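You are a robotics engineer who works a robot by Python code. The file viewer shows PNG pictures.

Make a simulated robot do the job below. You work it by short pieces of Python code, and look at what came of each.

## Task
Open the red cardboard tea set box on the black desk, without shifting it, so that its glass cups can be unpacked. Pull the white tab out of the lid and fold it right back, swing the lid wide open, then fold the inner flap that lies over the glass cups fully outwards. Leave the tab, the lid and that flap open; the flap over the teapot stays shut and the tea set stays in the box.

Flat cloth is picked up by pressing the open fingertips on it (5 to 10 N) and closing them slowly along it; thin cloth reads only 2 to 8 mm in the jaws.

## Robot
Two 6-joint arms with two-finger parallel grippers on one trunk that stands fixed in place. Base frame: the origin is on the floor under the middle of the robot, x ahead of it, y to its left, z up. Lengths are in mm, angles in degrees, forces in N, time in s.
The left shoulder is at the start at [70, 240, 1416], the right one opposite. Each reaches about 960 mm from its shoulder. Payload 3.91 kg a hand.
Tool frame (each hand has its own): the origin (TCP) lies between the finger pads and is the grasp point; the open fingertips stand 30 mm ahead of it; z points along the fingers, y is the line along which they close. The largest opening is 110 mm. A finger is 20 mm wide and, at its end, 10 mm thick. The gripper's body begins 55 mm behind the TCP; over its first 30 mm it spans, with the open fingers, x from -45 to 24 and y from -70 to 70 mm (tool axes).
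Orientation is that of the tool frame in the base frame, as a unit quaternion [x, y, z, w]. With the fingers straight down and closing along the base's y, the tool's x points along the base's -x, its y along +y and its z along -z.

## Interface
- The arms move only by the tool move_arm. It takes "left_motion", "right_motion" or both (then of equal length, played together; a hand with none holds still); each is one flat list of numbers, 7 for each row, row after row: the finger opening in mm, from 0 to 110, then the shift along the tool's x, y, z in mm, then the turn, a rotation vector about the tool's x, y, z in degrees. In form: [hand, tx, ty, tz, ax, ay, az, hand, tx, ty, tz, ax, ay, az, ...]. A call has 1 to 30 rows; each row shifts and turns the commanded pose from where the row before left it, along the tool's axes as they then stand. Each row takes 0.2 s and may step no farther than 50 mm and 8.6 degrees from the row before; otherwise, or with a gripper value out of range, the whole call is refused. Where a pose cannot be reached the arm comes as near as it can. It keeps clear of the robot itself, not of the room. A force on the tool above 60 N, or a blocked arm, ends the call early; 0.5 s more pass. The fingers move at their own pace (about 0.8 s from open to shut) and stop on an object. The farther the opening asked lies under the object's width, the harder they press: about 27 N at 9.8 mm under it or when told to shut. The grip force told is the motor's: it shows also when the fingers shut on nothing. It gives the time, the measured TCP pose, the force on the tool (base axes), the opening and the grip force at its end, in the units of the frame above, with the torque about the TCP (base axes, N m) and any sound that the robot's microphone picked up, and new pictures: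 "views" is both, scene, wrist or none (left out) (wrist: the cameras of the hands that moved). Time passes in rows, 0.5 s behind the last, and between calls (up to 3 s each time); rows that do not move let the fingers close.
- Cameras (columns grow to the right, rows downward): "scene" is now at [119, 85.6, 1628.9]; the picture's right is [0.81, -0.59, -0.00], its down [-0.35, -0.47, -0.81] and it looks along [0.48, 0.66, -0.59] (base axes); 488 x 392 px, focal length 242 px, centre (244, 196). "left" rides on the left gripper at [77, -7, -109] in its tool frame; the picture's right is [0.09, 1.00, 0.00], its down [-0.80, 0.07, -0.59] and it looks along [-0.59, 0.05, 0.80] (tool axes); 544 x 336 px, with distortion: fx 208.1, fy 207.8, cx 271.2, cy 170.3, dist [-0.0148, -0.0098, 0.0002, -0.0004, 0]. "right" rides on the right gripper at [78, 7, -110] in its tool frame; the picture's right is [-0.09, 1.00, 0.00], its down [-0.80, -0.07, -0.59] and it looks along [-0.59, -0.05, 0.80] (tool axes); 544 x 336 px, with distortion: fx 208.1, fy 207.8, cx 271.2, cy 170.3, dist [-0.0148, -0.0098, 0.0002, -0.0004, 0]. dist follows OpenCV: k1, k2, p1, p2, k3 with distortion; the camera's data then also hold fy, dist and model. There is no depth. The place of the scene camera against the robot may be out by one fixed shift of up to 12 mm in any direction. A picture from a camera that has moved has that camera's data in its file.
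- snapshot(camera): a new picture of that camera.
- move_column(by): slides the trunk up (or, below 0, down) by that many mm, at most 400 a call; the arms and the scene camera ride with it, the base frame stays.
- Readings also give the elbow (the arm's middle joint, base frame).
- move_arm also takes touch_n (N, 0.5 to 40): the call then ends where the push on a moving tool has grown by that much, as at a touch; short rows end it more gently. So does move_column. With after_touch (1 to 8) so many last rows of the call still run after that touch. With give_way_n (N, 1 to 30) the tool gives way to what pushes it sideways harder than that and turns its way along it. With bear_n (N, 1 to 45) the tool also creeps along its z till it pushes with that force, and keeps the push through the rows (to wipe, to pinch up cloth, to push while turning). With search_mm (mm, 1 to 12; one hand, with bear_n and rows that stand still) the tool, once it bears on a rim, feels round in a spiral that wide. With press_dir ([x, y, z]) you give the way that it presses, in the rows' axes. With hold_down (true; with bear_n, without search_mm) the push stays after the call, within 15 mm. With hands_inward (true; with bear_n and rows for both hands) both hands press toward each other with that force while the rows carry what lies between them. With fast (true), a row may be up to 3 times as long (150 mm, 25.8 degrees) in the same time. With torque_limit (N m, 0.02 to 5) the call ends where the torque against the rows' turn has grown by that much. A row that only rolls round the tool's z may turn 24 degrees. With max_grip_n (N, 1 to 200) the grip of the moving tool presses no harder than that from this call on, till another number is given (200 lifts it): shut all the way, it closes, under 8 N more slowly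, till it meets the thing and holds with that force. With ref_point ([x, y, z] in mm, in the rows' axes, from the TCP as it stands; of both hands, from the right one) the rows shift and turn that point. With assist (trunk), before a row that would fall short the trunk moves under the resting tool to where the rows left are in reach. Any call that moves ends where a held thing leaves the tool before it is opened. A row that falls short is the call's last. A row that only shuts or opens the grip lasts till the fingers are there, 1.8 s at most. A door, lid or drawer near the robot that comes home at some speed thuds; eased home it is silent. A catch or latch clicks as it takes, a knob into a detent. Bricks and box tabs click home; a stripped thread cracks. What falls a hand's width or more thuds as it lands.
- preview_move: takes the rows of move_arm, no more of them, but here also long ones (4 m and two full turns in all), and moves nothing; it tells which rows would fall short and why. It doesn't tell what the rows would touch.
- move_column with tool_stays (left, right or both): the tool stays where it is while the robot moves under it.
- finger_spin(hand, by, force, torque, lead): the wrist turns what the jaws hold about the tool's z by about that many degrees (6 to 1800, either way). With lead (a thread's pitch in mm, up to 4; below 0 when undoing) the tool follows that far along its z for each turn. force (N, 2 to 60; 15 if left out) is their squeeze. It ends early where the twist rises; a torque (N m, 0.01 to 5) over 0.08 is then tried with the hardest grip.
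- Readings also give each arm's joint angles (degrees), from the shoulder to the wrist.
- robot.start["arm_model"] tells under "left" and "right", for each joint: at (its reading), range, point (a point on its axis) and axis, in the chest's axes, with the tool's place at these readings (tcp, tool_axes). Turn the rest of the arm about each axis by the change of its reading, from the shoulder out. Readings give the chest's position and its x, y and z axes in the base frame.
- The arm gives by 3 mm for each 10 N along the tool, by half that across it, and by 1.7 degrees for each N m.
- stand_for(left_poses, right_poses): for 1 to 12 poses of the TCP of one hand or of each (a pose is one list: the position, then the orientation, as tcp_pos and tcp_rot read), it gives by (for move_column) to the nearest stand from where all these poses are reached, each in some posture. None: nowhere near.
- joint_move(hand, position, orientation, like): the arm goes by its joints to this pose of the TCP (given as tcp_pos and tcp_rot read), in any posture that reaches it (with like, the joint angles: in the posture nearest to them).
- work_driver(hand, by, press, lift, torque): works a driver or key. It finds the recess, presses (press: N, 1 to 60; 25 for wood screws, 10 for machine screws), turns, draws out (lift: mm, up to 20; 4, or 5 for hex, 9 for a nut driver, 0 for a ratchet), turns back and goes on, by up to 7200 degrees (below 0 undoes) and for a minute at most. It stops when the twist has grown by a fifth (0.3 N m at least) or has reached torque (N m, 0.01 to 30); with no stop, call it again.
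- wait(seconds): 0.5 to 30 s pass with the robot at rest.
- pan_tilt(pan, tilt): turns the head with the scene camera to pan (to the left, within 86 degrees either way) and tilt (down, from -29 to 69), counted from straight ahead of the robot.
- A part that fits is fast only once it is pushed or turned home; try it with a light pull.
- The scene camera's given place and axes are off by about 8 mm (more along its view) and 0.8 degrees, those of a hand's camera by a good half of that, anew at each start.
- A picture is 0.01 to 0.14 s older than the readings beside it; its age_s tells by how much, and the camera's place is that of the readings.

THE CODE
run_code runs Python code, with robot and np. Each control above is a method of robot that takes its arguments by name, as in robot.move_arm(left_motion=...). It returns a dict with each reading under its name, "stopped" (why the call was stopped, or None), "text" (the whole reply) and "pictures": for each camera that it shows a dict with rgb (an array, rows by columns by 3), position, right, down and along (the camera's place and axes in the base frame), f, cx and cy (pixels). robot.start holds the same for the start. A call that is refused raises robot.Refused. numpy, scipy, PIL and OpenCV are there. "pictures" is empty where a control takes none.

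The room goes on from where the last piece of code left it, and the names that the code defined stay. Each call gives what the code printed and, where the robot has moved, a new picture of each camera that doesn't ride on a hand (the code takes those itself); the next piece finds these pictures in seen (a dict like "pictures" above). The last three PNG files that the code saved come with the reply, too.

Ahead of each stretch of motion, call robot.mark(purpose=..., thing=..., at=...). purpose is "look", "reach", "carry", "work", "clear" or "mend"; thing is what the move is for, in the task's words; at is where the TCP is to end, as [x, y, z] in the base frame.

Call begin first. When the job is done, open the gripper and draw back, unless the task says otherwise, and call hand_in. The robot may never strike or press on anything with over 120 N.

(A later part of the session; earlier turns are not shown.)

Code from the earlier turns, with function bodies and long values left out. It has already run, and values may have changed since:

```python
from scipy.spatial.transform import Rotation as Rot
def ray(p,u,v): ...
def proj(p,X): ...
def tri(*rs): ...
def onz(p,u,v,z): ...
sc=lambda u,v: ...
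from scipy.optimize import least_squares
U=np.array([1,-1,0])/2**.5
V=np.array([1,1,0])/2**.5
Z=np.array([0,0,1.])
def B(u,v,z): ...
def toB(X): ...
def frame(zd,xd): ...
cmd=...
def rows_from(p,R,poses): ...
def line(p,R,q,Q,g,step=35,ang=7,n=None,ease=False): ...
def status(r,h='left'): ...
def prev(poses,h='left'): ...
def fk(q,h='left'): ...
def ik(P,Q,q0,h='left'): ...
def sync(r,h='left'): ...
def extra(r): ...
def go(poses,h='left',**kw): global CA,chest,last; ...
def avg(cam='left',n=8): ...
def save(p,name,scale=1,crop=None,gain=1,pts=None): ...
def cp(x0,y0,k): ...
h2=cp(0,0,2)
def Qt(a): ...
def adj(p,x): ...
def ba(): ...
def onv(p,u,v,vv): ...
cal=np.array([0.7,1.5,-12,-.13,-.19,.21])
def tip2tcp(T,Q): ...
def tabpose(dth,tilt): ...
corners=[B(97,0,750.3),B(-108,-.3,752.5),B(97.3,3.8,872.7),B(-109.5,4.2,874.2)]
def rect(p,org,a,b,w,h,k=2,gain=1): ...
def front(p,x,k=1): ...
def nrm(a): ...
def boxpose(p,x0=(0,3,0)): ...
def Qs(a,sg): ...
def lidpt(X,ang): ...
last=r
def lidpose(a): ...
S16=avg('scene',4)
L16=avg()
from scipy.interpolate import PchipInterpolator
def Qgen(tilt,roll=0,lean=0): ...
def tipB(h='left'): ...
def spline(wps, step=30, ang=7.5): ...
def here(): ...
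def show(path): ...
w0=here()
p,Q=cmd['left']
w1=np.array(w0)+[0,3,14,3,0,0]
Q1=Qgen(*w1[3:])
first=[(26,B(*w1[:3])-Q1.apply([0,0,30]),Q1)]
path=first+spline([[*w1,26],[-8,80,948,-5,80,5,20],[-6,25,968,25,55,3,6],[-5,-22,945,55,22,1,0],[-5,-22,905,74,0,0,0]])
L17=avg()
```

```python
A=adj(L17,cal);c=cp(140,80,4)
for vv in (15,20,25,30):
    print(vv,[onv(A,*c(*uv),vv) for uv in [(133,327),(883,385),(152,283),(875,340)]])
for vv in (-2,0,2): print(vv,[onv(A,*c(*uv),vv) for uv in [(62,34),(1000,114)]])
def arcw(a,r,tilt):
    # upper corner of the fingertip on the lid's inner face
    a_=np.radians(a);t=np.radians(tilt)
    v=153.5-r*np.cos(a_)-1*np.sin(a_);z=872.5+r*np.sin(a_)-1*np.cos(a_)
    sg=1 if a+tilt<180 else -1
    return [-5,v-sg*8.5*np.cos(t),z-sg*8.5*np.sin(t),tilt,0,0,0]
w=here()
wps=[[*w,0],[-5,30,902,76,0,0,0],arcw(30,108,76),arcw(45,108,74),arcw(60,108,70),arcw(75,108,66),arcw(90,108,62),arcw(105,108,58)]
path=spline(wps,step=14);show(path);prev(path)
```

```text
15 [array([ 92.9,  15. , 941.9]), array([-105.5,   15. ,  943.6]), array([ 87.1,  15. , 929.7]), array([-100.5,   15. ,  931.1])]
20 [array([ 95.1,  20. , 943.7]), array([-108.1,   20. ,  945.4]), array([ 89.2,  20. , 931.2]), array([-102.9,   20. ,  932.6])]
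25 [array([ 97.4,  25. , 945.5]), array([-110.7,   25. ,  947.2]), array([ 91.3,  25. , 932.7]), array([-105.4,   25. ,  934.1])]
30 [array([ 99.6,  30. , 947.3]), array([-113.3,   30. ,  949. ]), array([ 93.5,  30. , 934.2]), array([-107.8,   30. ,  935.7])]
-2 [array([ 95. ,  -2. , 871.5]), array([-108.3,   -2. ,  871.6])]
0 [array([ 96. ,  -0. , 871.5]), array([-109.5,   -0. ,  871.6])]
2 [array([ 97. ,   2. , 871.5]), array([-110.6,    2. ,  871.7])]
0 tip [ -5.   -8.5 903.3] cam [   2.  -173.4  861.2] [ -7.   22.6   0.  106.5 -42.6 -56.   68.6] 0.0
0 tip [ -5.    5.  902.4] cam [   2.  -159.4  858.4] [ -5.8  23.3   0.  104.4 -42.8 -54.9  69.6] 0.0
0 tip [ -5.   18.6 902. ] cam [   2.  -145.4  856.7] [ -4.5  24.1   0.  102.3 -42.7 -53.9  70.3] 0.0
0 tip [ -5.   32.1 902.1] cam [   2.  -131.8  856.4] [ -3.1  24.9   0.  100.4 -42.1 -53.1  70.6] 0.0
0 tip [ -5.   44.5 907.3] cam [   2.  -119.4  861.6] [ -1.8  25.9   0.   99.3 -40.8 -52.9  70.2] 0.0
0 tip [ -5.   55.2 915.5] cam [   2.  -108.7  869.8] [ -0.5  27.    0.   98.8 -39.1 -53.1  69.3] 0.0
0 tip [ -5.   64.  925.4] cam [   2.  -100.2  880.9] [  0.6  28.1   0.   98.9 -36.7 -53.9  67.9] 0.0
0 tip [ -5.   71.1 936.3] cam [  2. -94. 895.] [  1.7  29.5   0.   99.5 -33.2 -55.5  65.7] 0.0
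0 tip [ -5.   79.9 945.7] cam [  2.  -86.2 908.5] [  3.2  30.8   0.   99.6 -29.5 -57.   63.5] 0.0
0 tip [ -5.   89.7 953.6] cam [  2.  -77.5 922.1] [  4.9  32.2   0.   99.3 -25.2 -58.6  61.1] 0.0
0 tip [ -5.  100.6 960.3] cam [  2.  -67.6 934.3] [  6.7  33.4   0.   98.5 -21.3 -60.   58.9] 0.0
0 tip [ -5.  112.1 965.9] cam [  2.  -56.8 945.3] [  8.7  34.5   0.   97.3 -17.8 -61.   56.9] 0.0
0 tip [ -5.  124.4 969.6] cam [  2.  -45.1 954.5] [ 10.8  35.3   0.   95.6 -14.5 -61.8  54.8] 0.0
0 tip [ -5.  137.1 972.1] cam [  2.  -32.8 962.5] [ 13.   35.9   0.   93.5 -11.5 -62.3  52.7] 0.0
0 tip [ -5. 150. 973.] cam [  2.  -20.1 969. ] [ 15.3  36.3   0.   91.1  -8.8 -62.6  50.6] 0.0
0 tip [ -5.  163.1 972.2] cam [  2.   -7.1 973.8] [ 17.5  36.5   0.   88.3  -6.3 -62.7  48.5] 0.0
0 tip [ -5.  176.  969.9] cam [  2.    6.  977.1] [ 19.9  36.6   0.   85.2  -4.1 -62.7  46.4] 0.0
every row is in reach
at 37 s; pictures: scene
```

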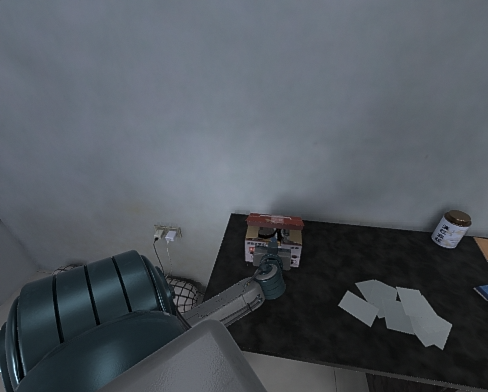

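```python
robot.mark(purpose='work',thing='lid',at=path[-1][1].tolist())
r=go(path,touch_n=2.8)
L18=avg();S18=avg('scene',4)
save(L18,'a.png',2,gain=1.2);save(S18,'b.png',8,(220,160,330,280),1.3)
```

```text
stop None | t 46.5 tcpB [ -2.3 149.6 985.6] err [ 2.7 -1.  -0.2] aerr 0.4 F(uvz) [0.4 0.6 0.6] w 0.0 gf 13.3 j [19.2, 37.2, 0.0, 86.5, -3.6, -63.2, 46.5] {}
at 47 s; pictures: scene, a.png, b.png
```

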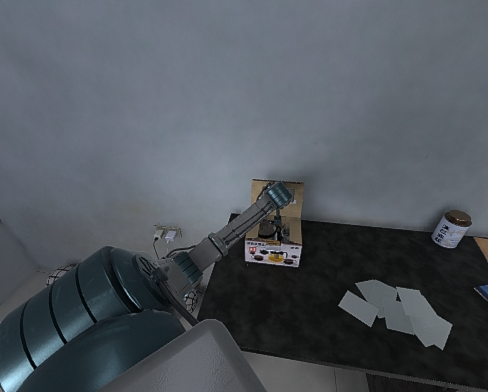

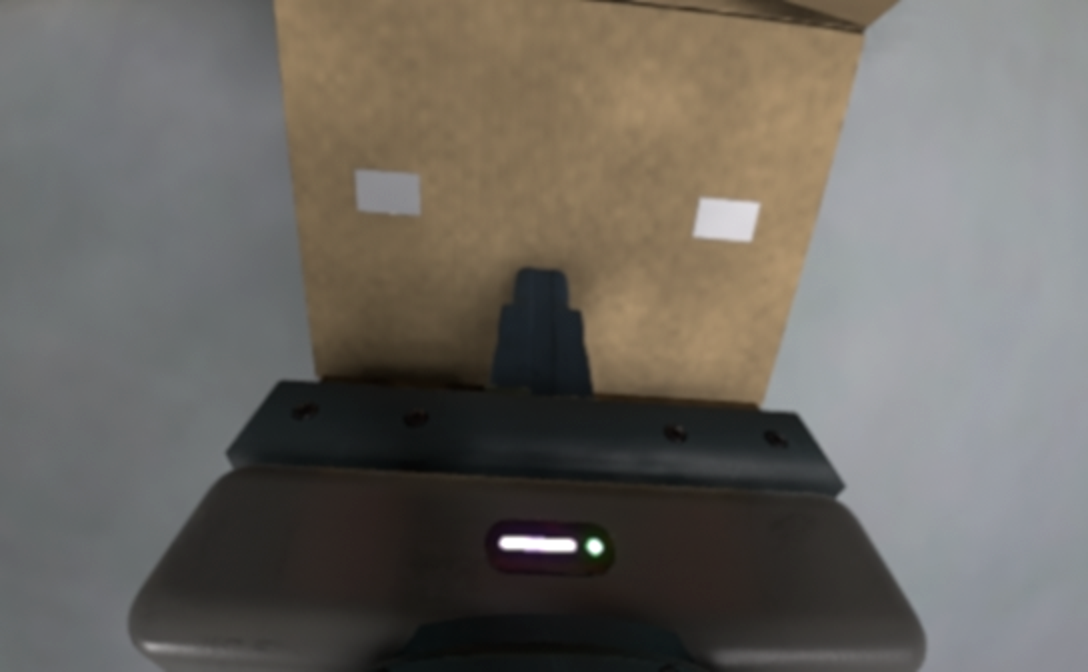

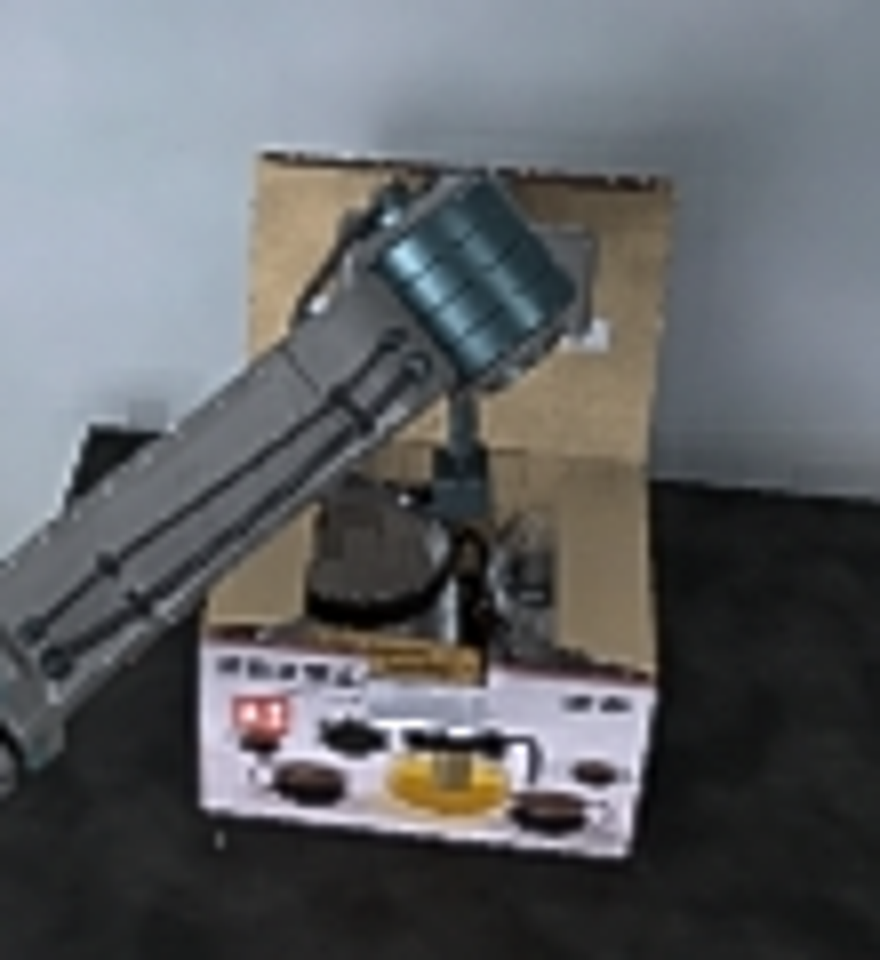

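```python
def arcw2(a,r,tilt):
    a_=np.radians(a);gap=1+8.5*abs(np.sin(np.radians(180-a-tilt)))
    return [-5,153.5-r*np.cos(a_)-gap*np.sin(a_),872.5+r*np.sin(a_)-gap*np.cos(a_),tilt,0,0,0]
wps=[[*here(),0],arcw2(116,101,55),arcw2(127,102,51),arcw2(138,103,47)]
path=spline(wps,step=2.4);print(len(path));show(path[-1:]);prev(path)
robot.mark(purpose='work',thing='lid',at=path[-1][1].tolist())
r=go(path,touch_n=2.0)
L19=avg();S19=avg('scene',4);print(tipB())
save(L19,'a.png',2,gain=1.2);save(S19,'b.png',8,(220,160,330,280),1.3)
```

```text
26
0 tip [ -5.  228.9 942.7] cam [  2.   63.4 982.2] [ 31.7  35.6   0.   67.1   4.8 -62.5  35.2] 0.0
every row is in reach
stop None | t 52.2 tcpB [ -3.4 206.3 963.2] err [ 1.6 -0.6  0. ] aerr 0.5 F(uvz) [-0.6 -0.4 -0.3] w 0.0 gf 13.6 j [30.9, 36.1, 0.0, 68.8, 5.4, -63.2, 35.3] {}
[ -5.  228.9 942.7]
at 52 s; pictures: scene, a.png, b.png
```

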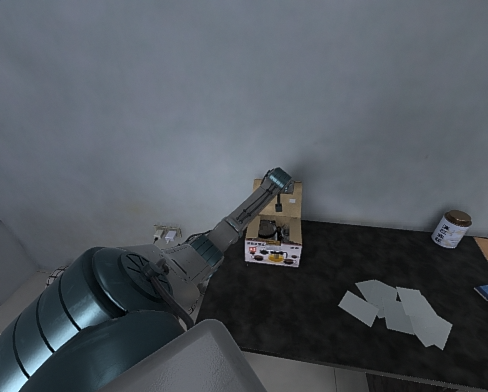

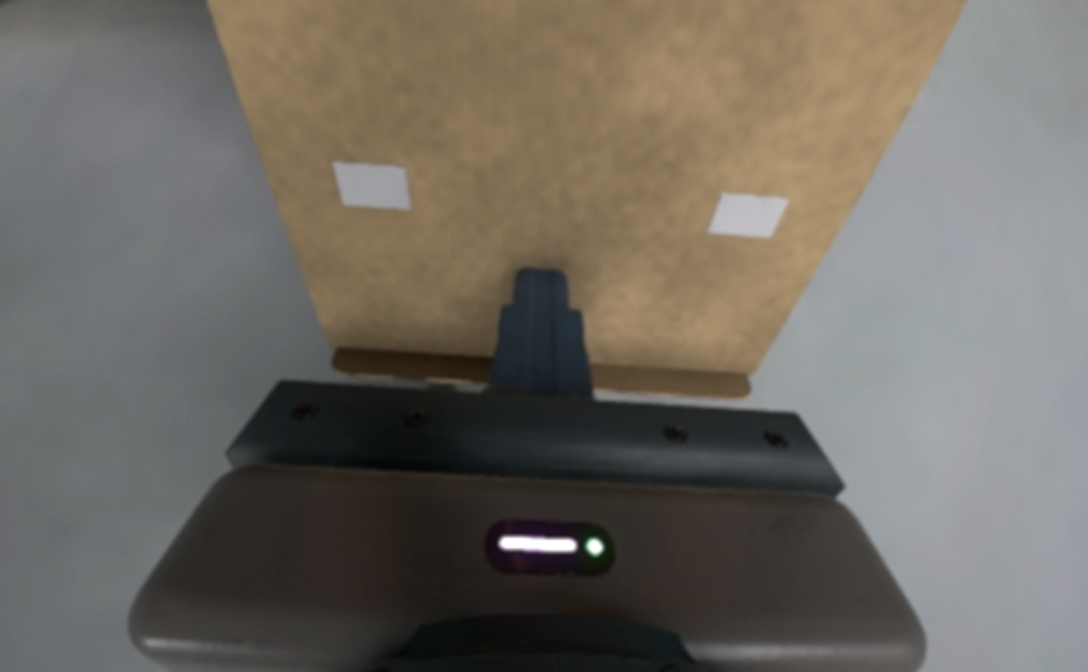

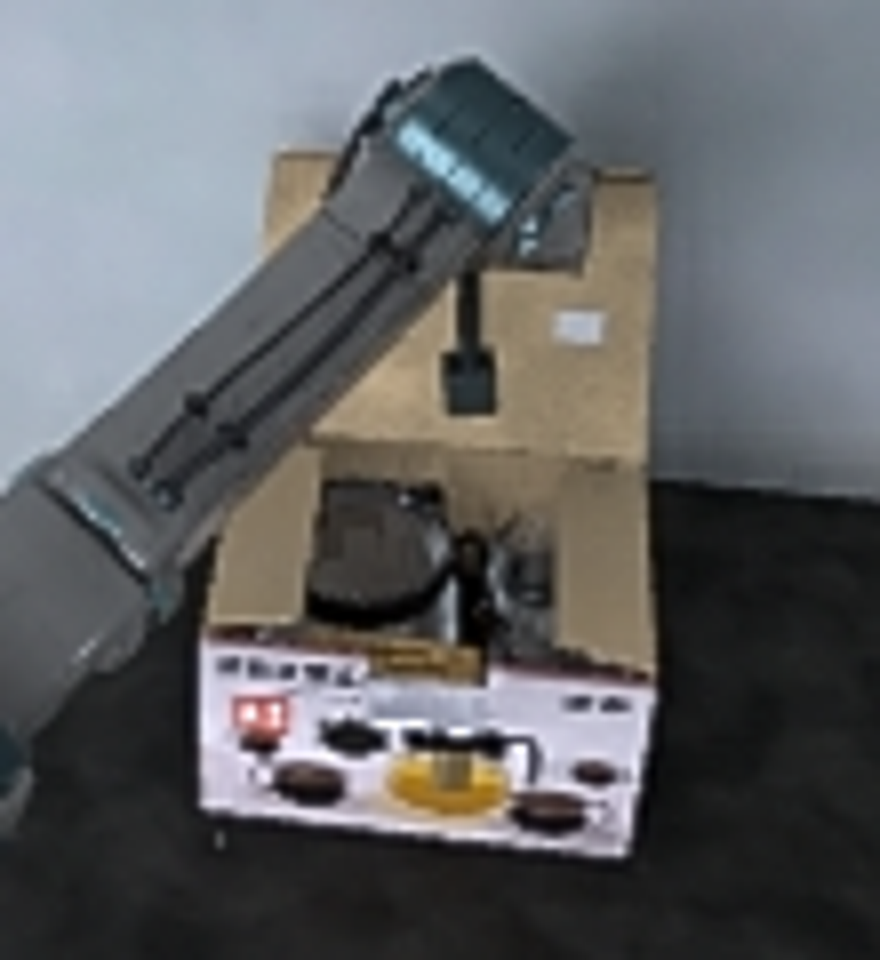

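```python
G=30
def fw(u,v,z,tilt,lean,g=G):
    # waypoint from the inner tip edge of the lower (left) finger
    Q=Qgen(tilt,0,lean);return [*toB(B(u,v,z)-Q.apply([0,g/2,0])),tilt,0,lean,g]
wps=[[*here(),0],[0,190,955,40,0,8,8],[20,125,952,25,0,26,22],fw(25,80,912,10,42)]
path=spline(wps,step=24);show(path);prev(path)
robot.mark(purpose='reach',thing='inner flap over the glass cups',at=path[-1][1].tolist())
r=go(path)
L20=avg();S20=avg('scene',4)
save(L20,'a.png',2,gain=1.3);save(S20,'b.png',8,(220,160,330,280),1.3)
```

```text
5 tip [ -2.6 206.8 951.7] cam [  -6.8   44.2 1002.2] [ 29.1  38.3   0.   72.7  13.7 -66.6  33.8] 0.0
9 tip [  1.3 183.3 955. ] cam [ -16.5   25.9 1017.4] [ 26.6  41.2   0.   76.7  23.8 -69.1  33.1] 0.0
14 tip [  7.2 161.9 954.5] cam [ -24.7   11.3 1027.3] [ 24.5  43.8   0.   78.9  33.8 -70.1  32.6] 0.0
18 tip [ 14.  142.3 953.4] cam [ -31.9   -0.1 1034.7] [ 22.7  45.9   0.   80.   43.4 -70.1  32. ] 0.0
22 tip [ 20.2 124.3 951.9] cam [ -38.9   -9.  1040. ] [ 21.2  47.7   0.   80.2  52.7 -69.7  31.3] 0.0
25 tip [ 25.8 107.6 946.4] cam [ -45.7  -15.7 1039.7] [ 19.6  48.8   0.   79.5  61.7 -68.9  30. ] 0.0
28 tip [ 31.1  92.2 935.5] cam [ -52.   -20.8 1032.2] [ 18.2  49.2   0.   77.7  70.2 -67.9  27.9] 0.0
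30 tip [ 36.1  78.3 921.9] cam [ -57.7  -24.4 1020.2] [ 17.   48.8   0.   75.1  78.1 -67.3  25.3] 0.0
every row is in reach
stop None | t 54.4 tcpB [ 18.2  73.3 944.3] err [ 2.2 -1.1  0.5] aerr 0.2 F(uvz) [-0.4  0.1 -0.4] w 30.5 gf 0.2 j [16.2, 49.5, 0.0, 76.5, 78.5, -67.0, 26.3] {}
at 54 s; pictures: scene, a.png, b.png
```

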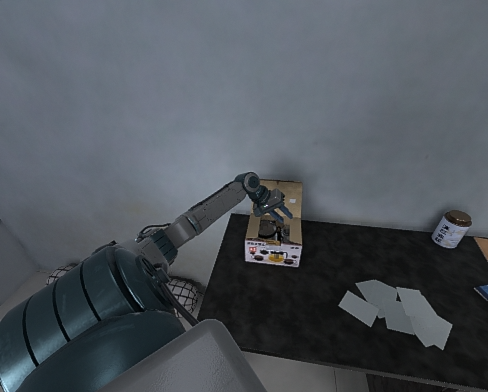

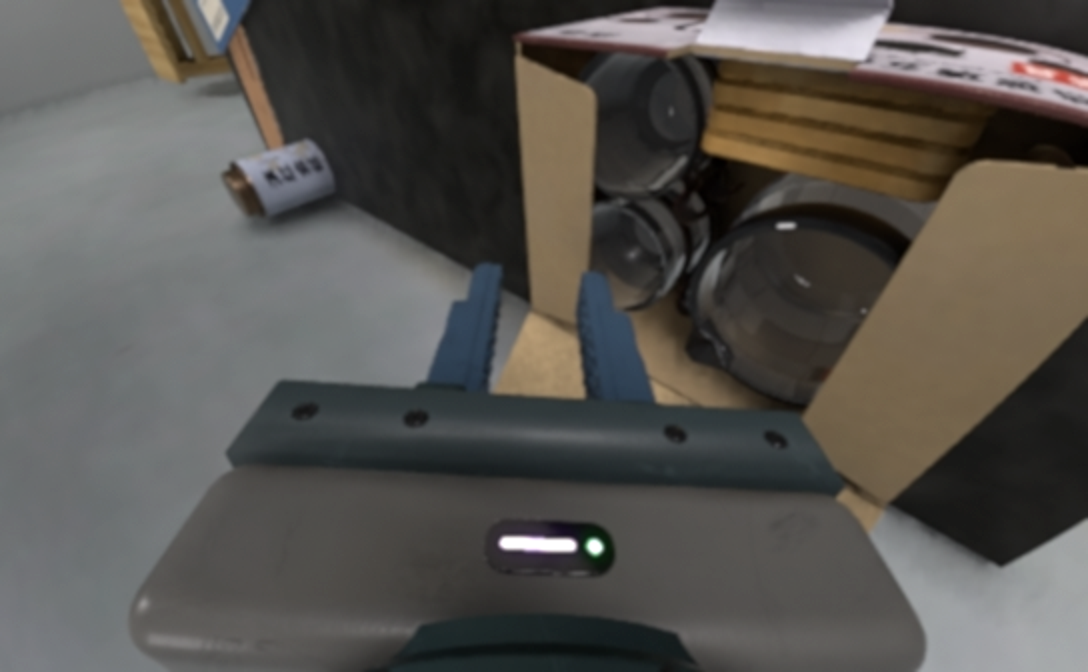

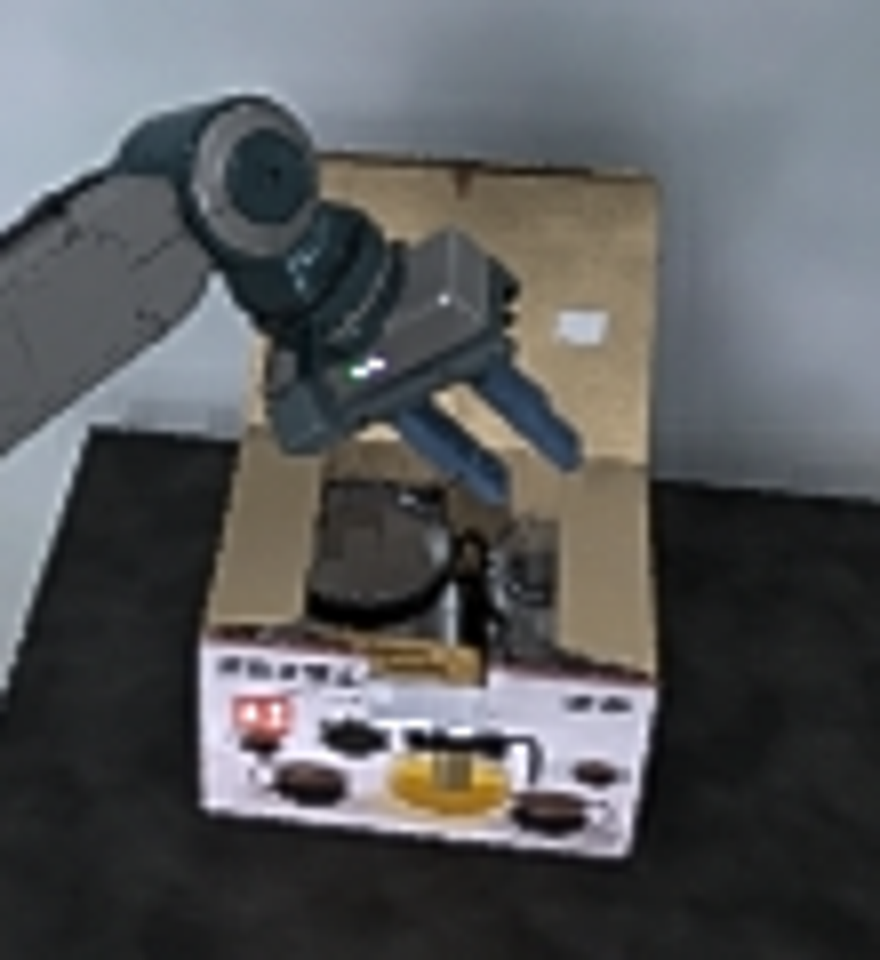

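```python
A=adj(L20,cal)
for n,uv in dict(FRc=(514,38),hingeF=(516,58),hingeB=(532,309),edgeF=(597,97),edgeM=(593,200),edgeB=(589,268),LedgeF=(960,168),LedgeB=(805,410),LhingeB=(888,503),Lh=(1085,322)).items():
    print(n,toB(onz(A,*h2(*uv),871.5)))
cs=cp(220,160,8)
for n,uv in dict(FR=(658,682),FL=(200,630),BR=(646,470),BL=(244,425),edgeF=(556,640),edgeB=(559,490),LedgeF=(303,615),LedgeB=(324,455)).items():
    print(n,toB(onz(S20,*cs(*uv),871.5)))
save(L20,'a.png',6,(245,5,405,175),2.2)
save(S19,'b.png',16,(255,208,310,252),1.8)
```

```text
FRc [ 97.1   2.4 871.5]
hingeF [ 96.7   9.6 871.5]
hingeB [ 96.8 150.5 871.5]
edgeF [ 52.5  18.9 871.5]
edgeM [ 51.9  61.5 871.5]
edgeB [ 52.1  99.1 871.5]
LedgeF [-64.6  17.9 871.5]
LedgeB [-64.5 120.8 871.5]
LhingeB [-108.9  147.1  871.5]
Lh [-108.6   45.9  871.5]
FR [102.2   1.4 871.5]
FL [-104.1    1.5  871.5]
BR [101.3 145.5 871.5]
BL [-103.9  149.4  871.5]
edgeF [ 57.2  20.2 871.5]
edgeB [ 58.  123.5 871.5]
LedgeF [-58.4  18.2 871.5]
LedgeB [-60.4 132.1 871.5]
at 54 s; pictures: a.png, b.png
```

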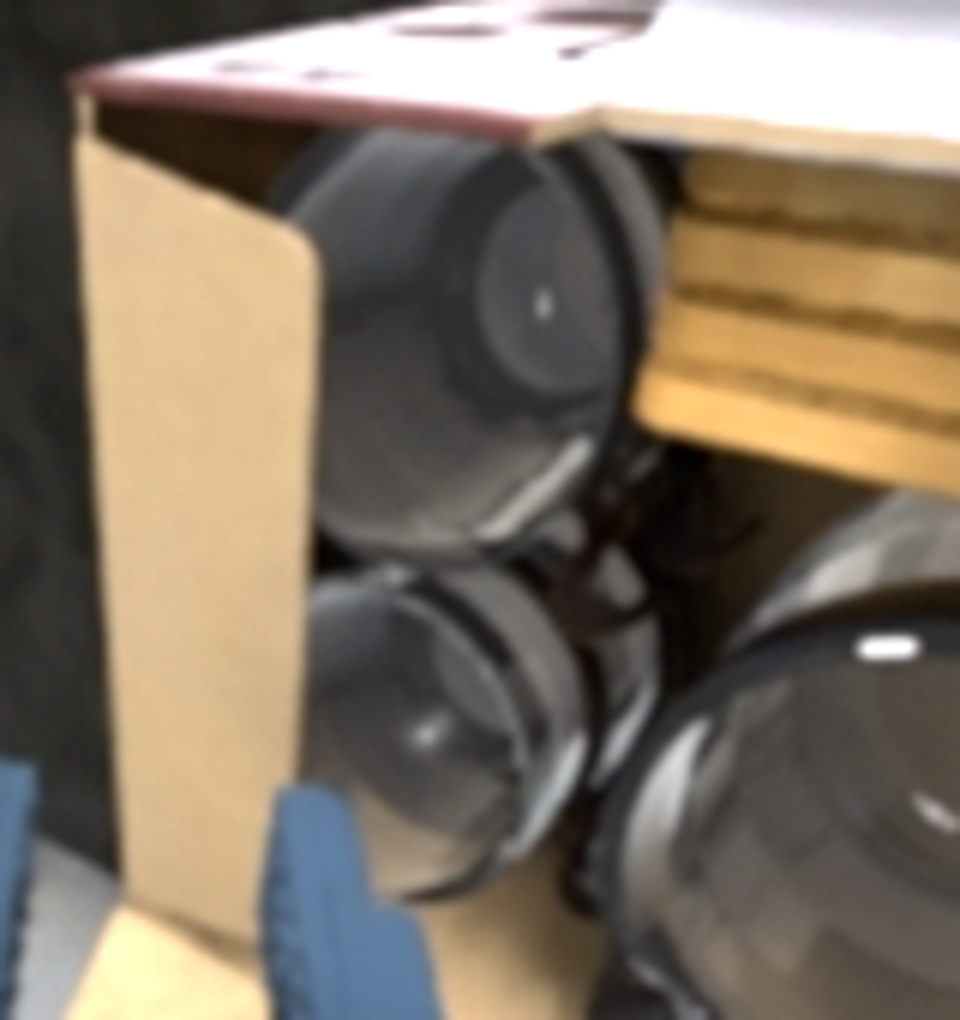

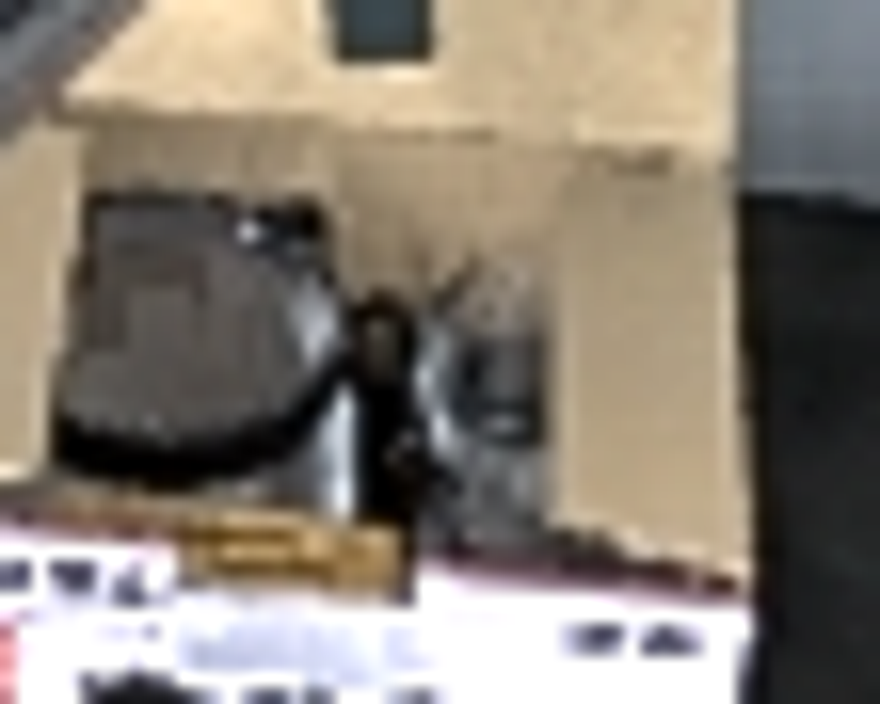

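```python
c=cp(245,5,6);c2_=cp(255,208,16)
rim1=[(575,150),(620,220),(642,320),(625,430),(580,500),(510,553),(440,566),(360,555),(320,530),(272,200),(320,135)]
rim2=[(310,585),(395,565),(450,595),(510,660),(545,740),(535,810),(490,875),(420,900)]
pot=[h2(*uv) for uv in [(690,295),(705,255),(740,220),(790,205),(850,212),(905,238),(730,372),(790,404)]]
def circ(P):
    P=np.array(P)[:,:2];M=np.c_[2*P,np.ones(len(P))];x=np.linalg.lstsq(M,(P**2).sum(1),rcond=None)[0];return np.array([x[0],x[1],np.sqrt(x[2]+x[0]**2+x[1]**2)])
for z in (830,840,850,860,868):
    print(z,circ([toB(onz(A,*c(*uv),z)) for uv in rim1]),circ([toB(onz(A,*c(*uv),z)) for uv in rim2]),circ([toB(onz(A,*uv,z)) for uv in pot]),'scene cup left',toB(onz(S19,*c2_(415,335),z))-[5,-1,0],'cup back',toB(onz(S19,*c2_(510,248),z))-[5,-1,0],'pot right',toB(onz(S19,*c2_(350,320),z))-[5,-1,0])
```

```text
830 [61.6 41.7 37.4] [ 60.4 116.1  36.2] [-43.5 108.8  55.5] scene cup left [ 21.7 119.1 830. ] cup back [ 45.2 155.9 830. ] pot right [  5.1 122.1 830. ]
840 [55.4 38.2 35.4] [ 54.4 108.7  34.3] [-44.2 101.9  52.6] scene cup left [ 21.2 108.4 840. ] cup back [ 44.4 144.7 840. ] pot right [  4.8 111.4 840. ]
850 [49.2 34.7 33.5] [ 48.3 101.4  32.4] [-44.9  94.9  49.7] scene cup left [ 20.7  97.7 850. ] cup back [ 43.5 133.5 850. ] pot right [  4.6 100.7 850. ]
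860 [43.1 31.3 31.5] [42.2 94.  30.5] [-45.5  87.9  46.8] scene cup left [ 20.3  87.1 860. ] cup back [ 42.7 122.2 860. ] pot right [  4.3  89.9 860. ]
868 [38.2 28.5 30. ] [37.3 88.1 29. ] [-46.1  82.3  44.5] scene cup left [ 19.9  78.5 868. ] cup back [ 42.  113.3 868. ] pot right [  4.1  81.3 868. ]
at 54 s; pictures: none, as the robot has not moved
```

```python
def fo(u,v,z,tilt,lean): return fw(u-2,v,z-.5,tilt,lean)
wps=[[*here(),G],fo(35,79,886,8,41),fo(46,79,869,7,40),fo(56.5,79,859,7,40)]
path=spline(wps,step=9);prev(path)
robot.mark(purpose='reach',thing='inner flap over the glass cups',at=path[-1][1].tolist())
r=go(path,touch_n=2.5)
def ftip(r): return toB(np.array(r['left_tcp_pos'])+Rot.from_quat(r['left_tcp_rot']).apply([0,r['left_gripper_width']/2,30]))
print(ftip(r))
L21=avg();S21=avg('scene',4)
save(adj(L21,cal),'a.png',2,gain=1.3,pts=[B(52,20,871.5),B(52,60,871.5),B(96.7,9.6,871.5),B(96.7,150,871.5)]);save(S21,'b.png',8,(220,160,330,280),1.3)
```

```text
every row is in reach
stop None | t 57.4 tcpB [ 47.9  75.6 891.7] err [1.2 0.6 0.8] aerr 0.5 F(uvz) [-0.7  0.1 -0.1] w 30.5 gf 0.1 j [20.8, 41.7, 0.0, 68.8, 71.2, -69.4, 23.3] {}
[ 55.5  79.6 859.2]
at 57 s; pictures: scene, a.png, b.png
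```

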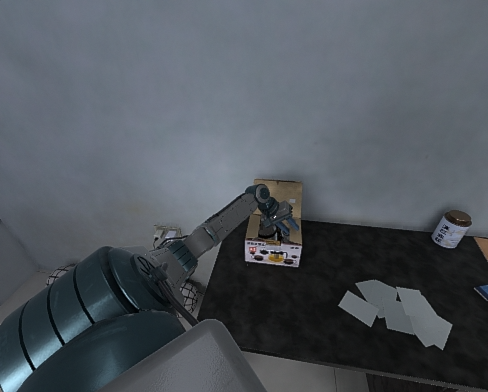

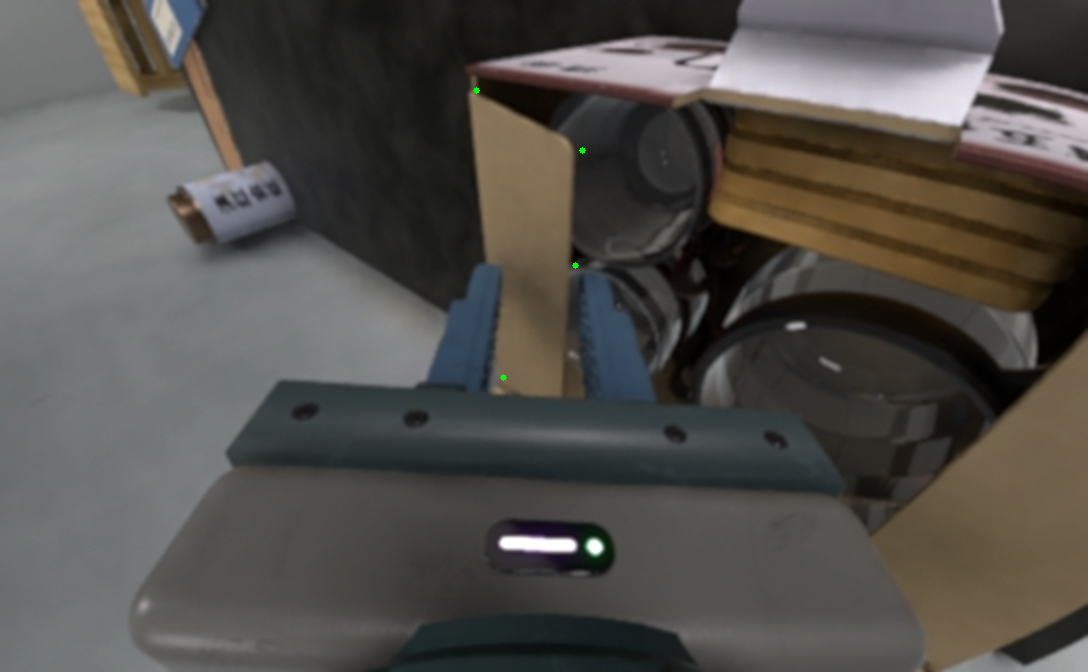

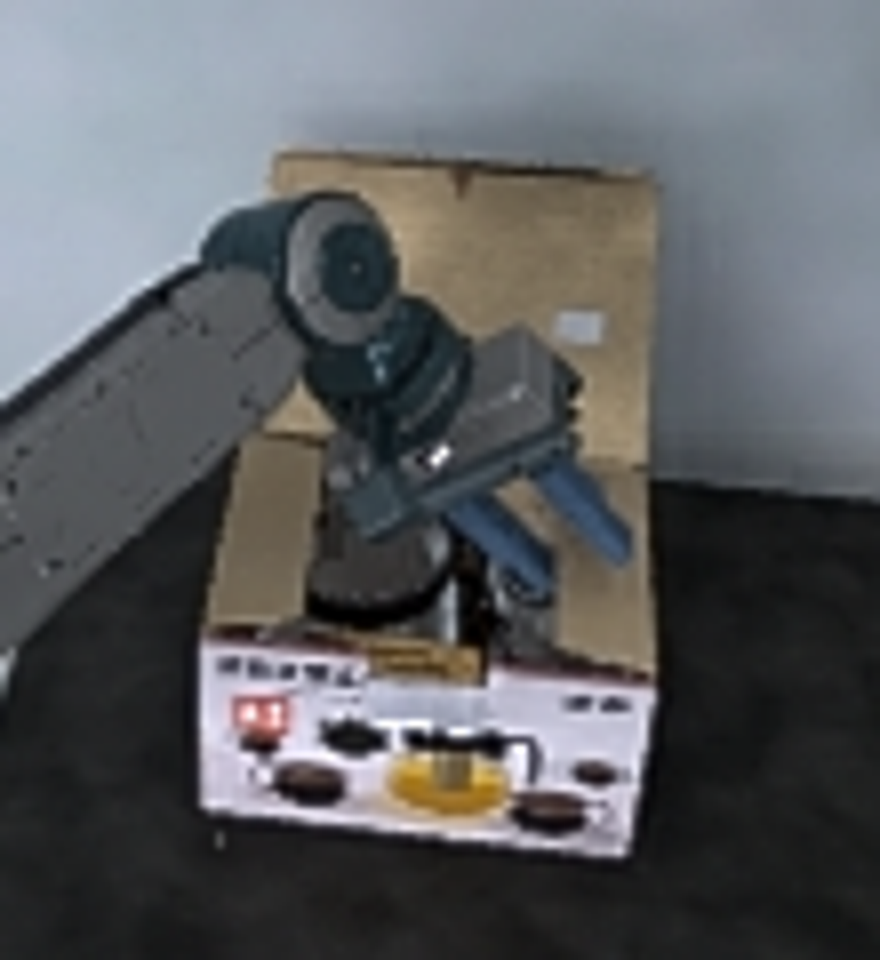

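```python
def fa(b,r,lean,tilt=5):
    b=np.radians(b);return fw(98.5-r*np.cos(b)-1.2,79,871.5+r*np.sin(b)-.7,tilt,lean)
wps=[[*here(),G],fa(-14,37,40,7),fa(10,34,40,7),fa(35,33,39),fa(60,33,36),fa(85,33,32),fa(110,33,27)]
path=spline(wps,step=6);prev(path)
robot.mark(purpose='work',thing='inner flap over the glass cups',at=path[-1][1].tolist())
r=go(path,touch_n=2.8);print(ftip(r))
L22=avg();S22=avg('scene',4)
save(adj(L22,cal),'a.png',2,gain=1.3,pts=[B(96.7,9.6,871.5),B(96.7,150,871.5)]);save(S22,'b.png',8,(220,160,330,280),1.3)
```

```text
every row is in reach
stop None | t 61.5 tcpB [110.5  75.8 935.8] err [ 2.1 -0.3  0.6] aerr 0.2 F(uvz) [ 0.1  0.3 -1.3] w 30.5 gf 0.1 j [32.9, 33.4, 0.0, 69.7, 48.4, -86.0, 34.3] {}
[110.5  78.6 902.3]
at 62 s; pictures: scene, a.png, b.png
```

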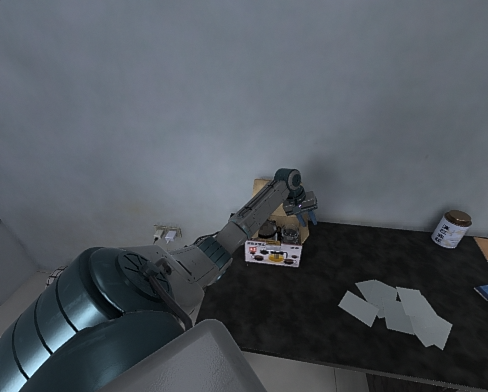

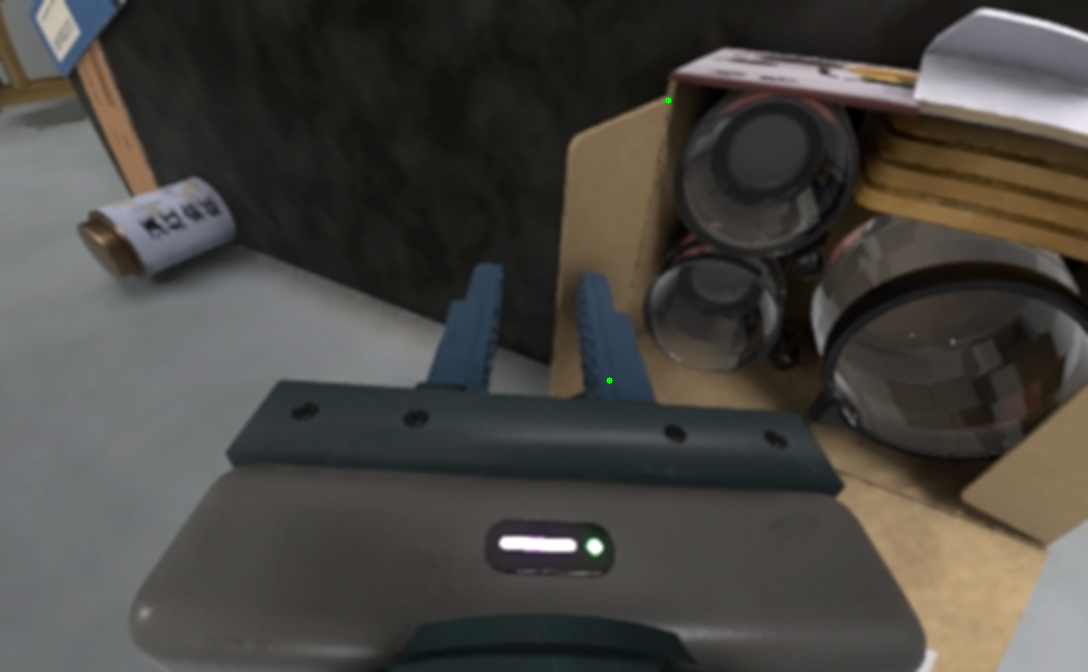

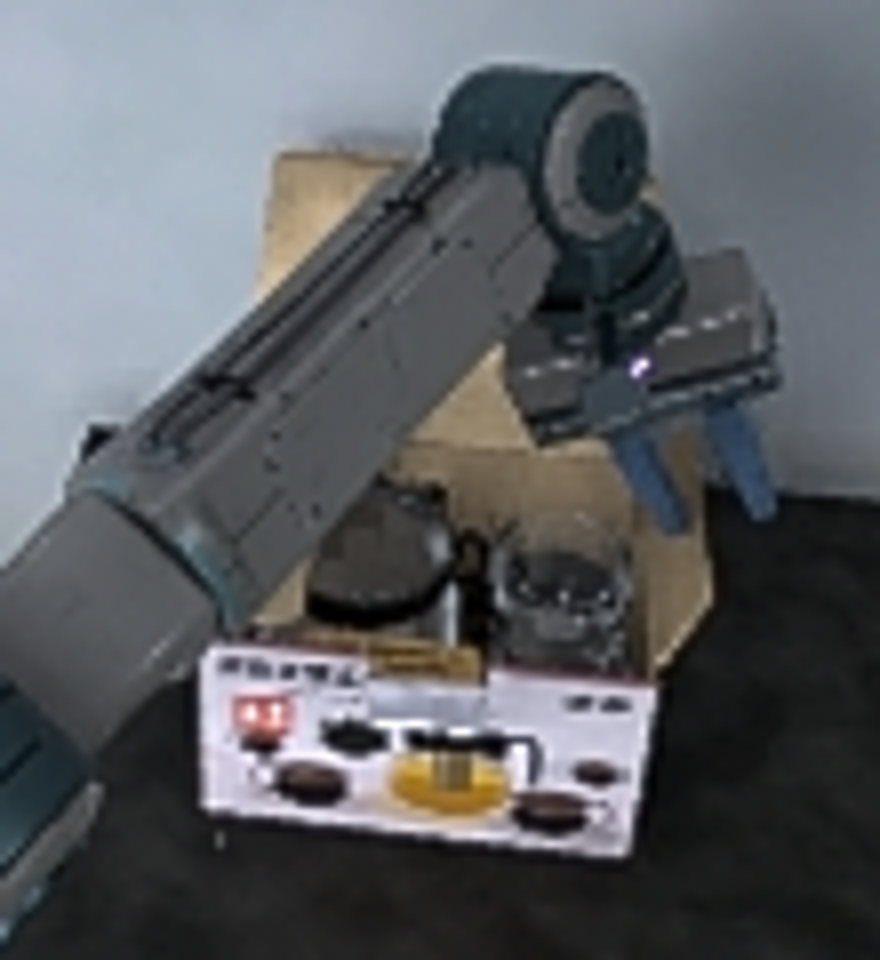

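```python
def fa(b,r,lean,tilt=4):
    b=np.radians(b);return fw(96.5-r*np.cos(b)-1.8,79,871.5+r*np.sin(b)-.6,tilt,lean)
wps=[[*here(),G],fa(130,35,24),fa(152,36,20),fa(176,37,16)]
path=spline(wps,step=1.8);print(len(path));prev(path)
robot.mark(purpose='work',thing='inner flap over the glass cups',at=path[-1][1].tolist())
r=go(path,touch_n=2.0);print(ftip(r))
L23=avg();S23=avg('scene',4)
save(adj(L23,cal),'a.png',2,gain=1.3,pts=[B(96.7,9.6,871.5),B(96.7,150,871.5)]+[B(96.5-44*np.cos(np.radians(b)),19,871.5+44*np.sin(np.radians(b))) for b in (120,140,160,180,200)]);save(S23,'b.png',8,(220,160,330,280),1.3)
```

```text
25
every row is in reach
stop stopped in row 17 (left hand): the force on the tool changed by as much as was asked; the commanded pose now lies on the row's line, as far along as the tool got | t 65.5 tcpB [130.3  75.3 923.9] err [-7.4 -1.4 17.5] aerr 3.6 F(uvz) [-1.3  0.4  0.1] w 30.5 gf 0.7 j [37.6, 28.5, 0.0, 64.7, 37.5, -90.6, 33.8] {}
  >> stopped in row 17 (left hand): the force on the tool changed by as much as was asked; the commanded pose now lies on the row's line, as far along as the tool got
  resynced
[126.   77.4 890.6]
at 66 s; pictures: scene, a.png, b.png
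```

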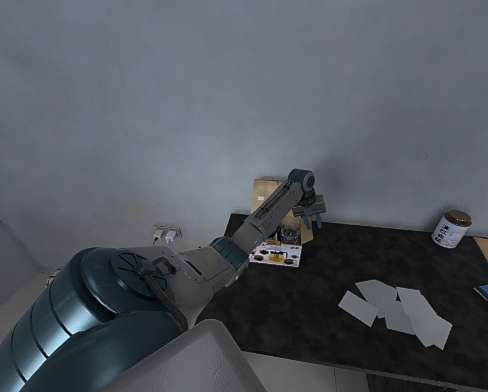

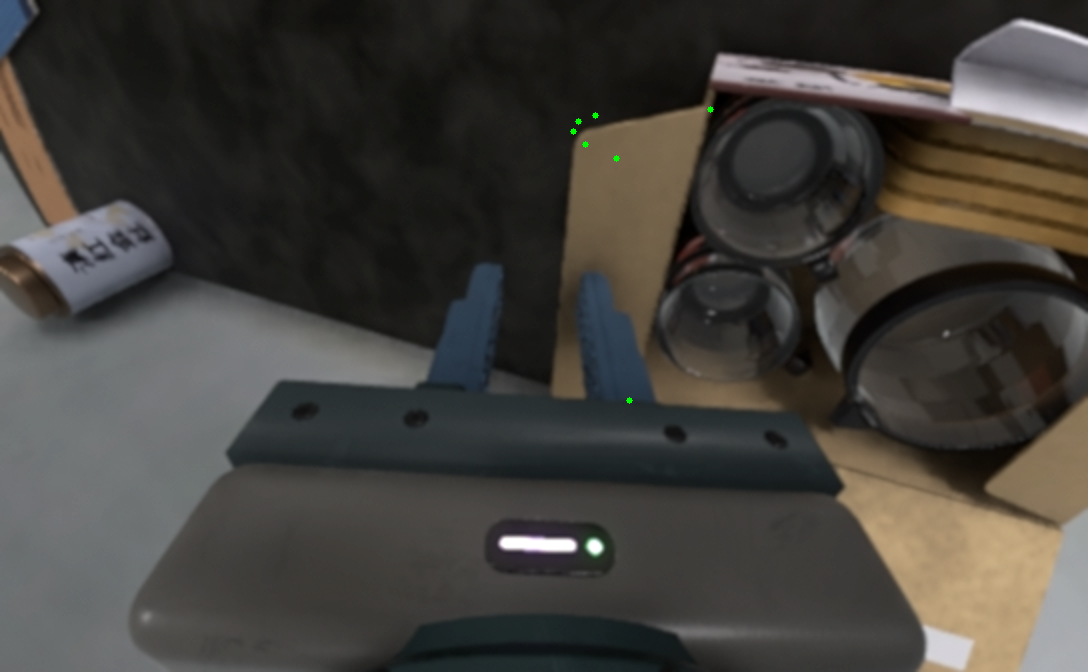

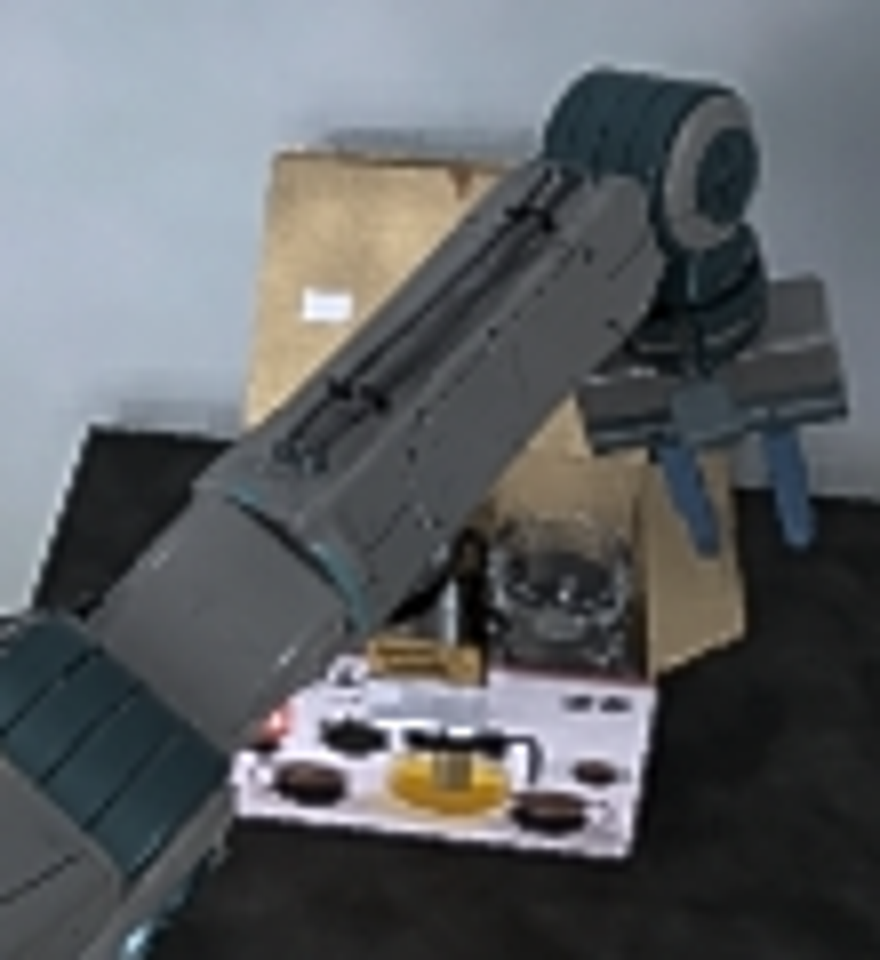

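```python
def fa(b,r,lean,tilt=4):
    b=np.radians(b);return fw(96.5-r*np.cos(b),77.5,871.5+r*np.sin(b),tilt,lean)
wps=[[*here(),G],fa(160,34.5,18),fa(176,35,16)]
path=spline(wps,step=1.3);print(len(path))
robot.mark(purpose='work',thing='inner flap over the glass cups',at=path[-1][1].tolist())
r=go(path,touch_n=3.5);print(ftip(r))
L24=avg();S24=avg('scene',4)
save(adj(L24,cal),'a.png',2,gain=1.3,pts=[B(96.7,9.6,871.5),B(96.7,150,871.5)]+[B(96.5-44*np.cos(np.radians(b)),19,871.5+44*np.sin(np.radians(b))) for b in (120,140,160,180,200)]);save(S24,'b.png',8,(220,160,330,280),1.3)
```

```text
15
stop stopped in row 4 (left hand): the force on the tool changed by as much as was asked; the commanded pose now lies on the row's line, as far along as the tool got | t 66.8 tcpB [130.4  74.8 924. ] err [-7.2 -0.4 17.2] aerr 3.2 F(uvz) [-1.5  0.1  0.5] w 30.4 gf 0.1 j [37.3, 28.4, 0.0, 65.2, 36.9, -90.6, 34.4] {}
  >> stopped in row 4 (left hand): the force on the tool changed by as much as was asked; the commanded pose now lies on the row's line, as far along as the tool got
  resynced
[125.9  77.1 890.7]
at 67 s; pictures: scene, a.png, b.png
```

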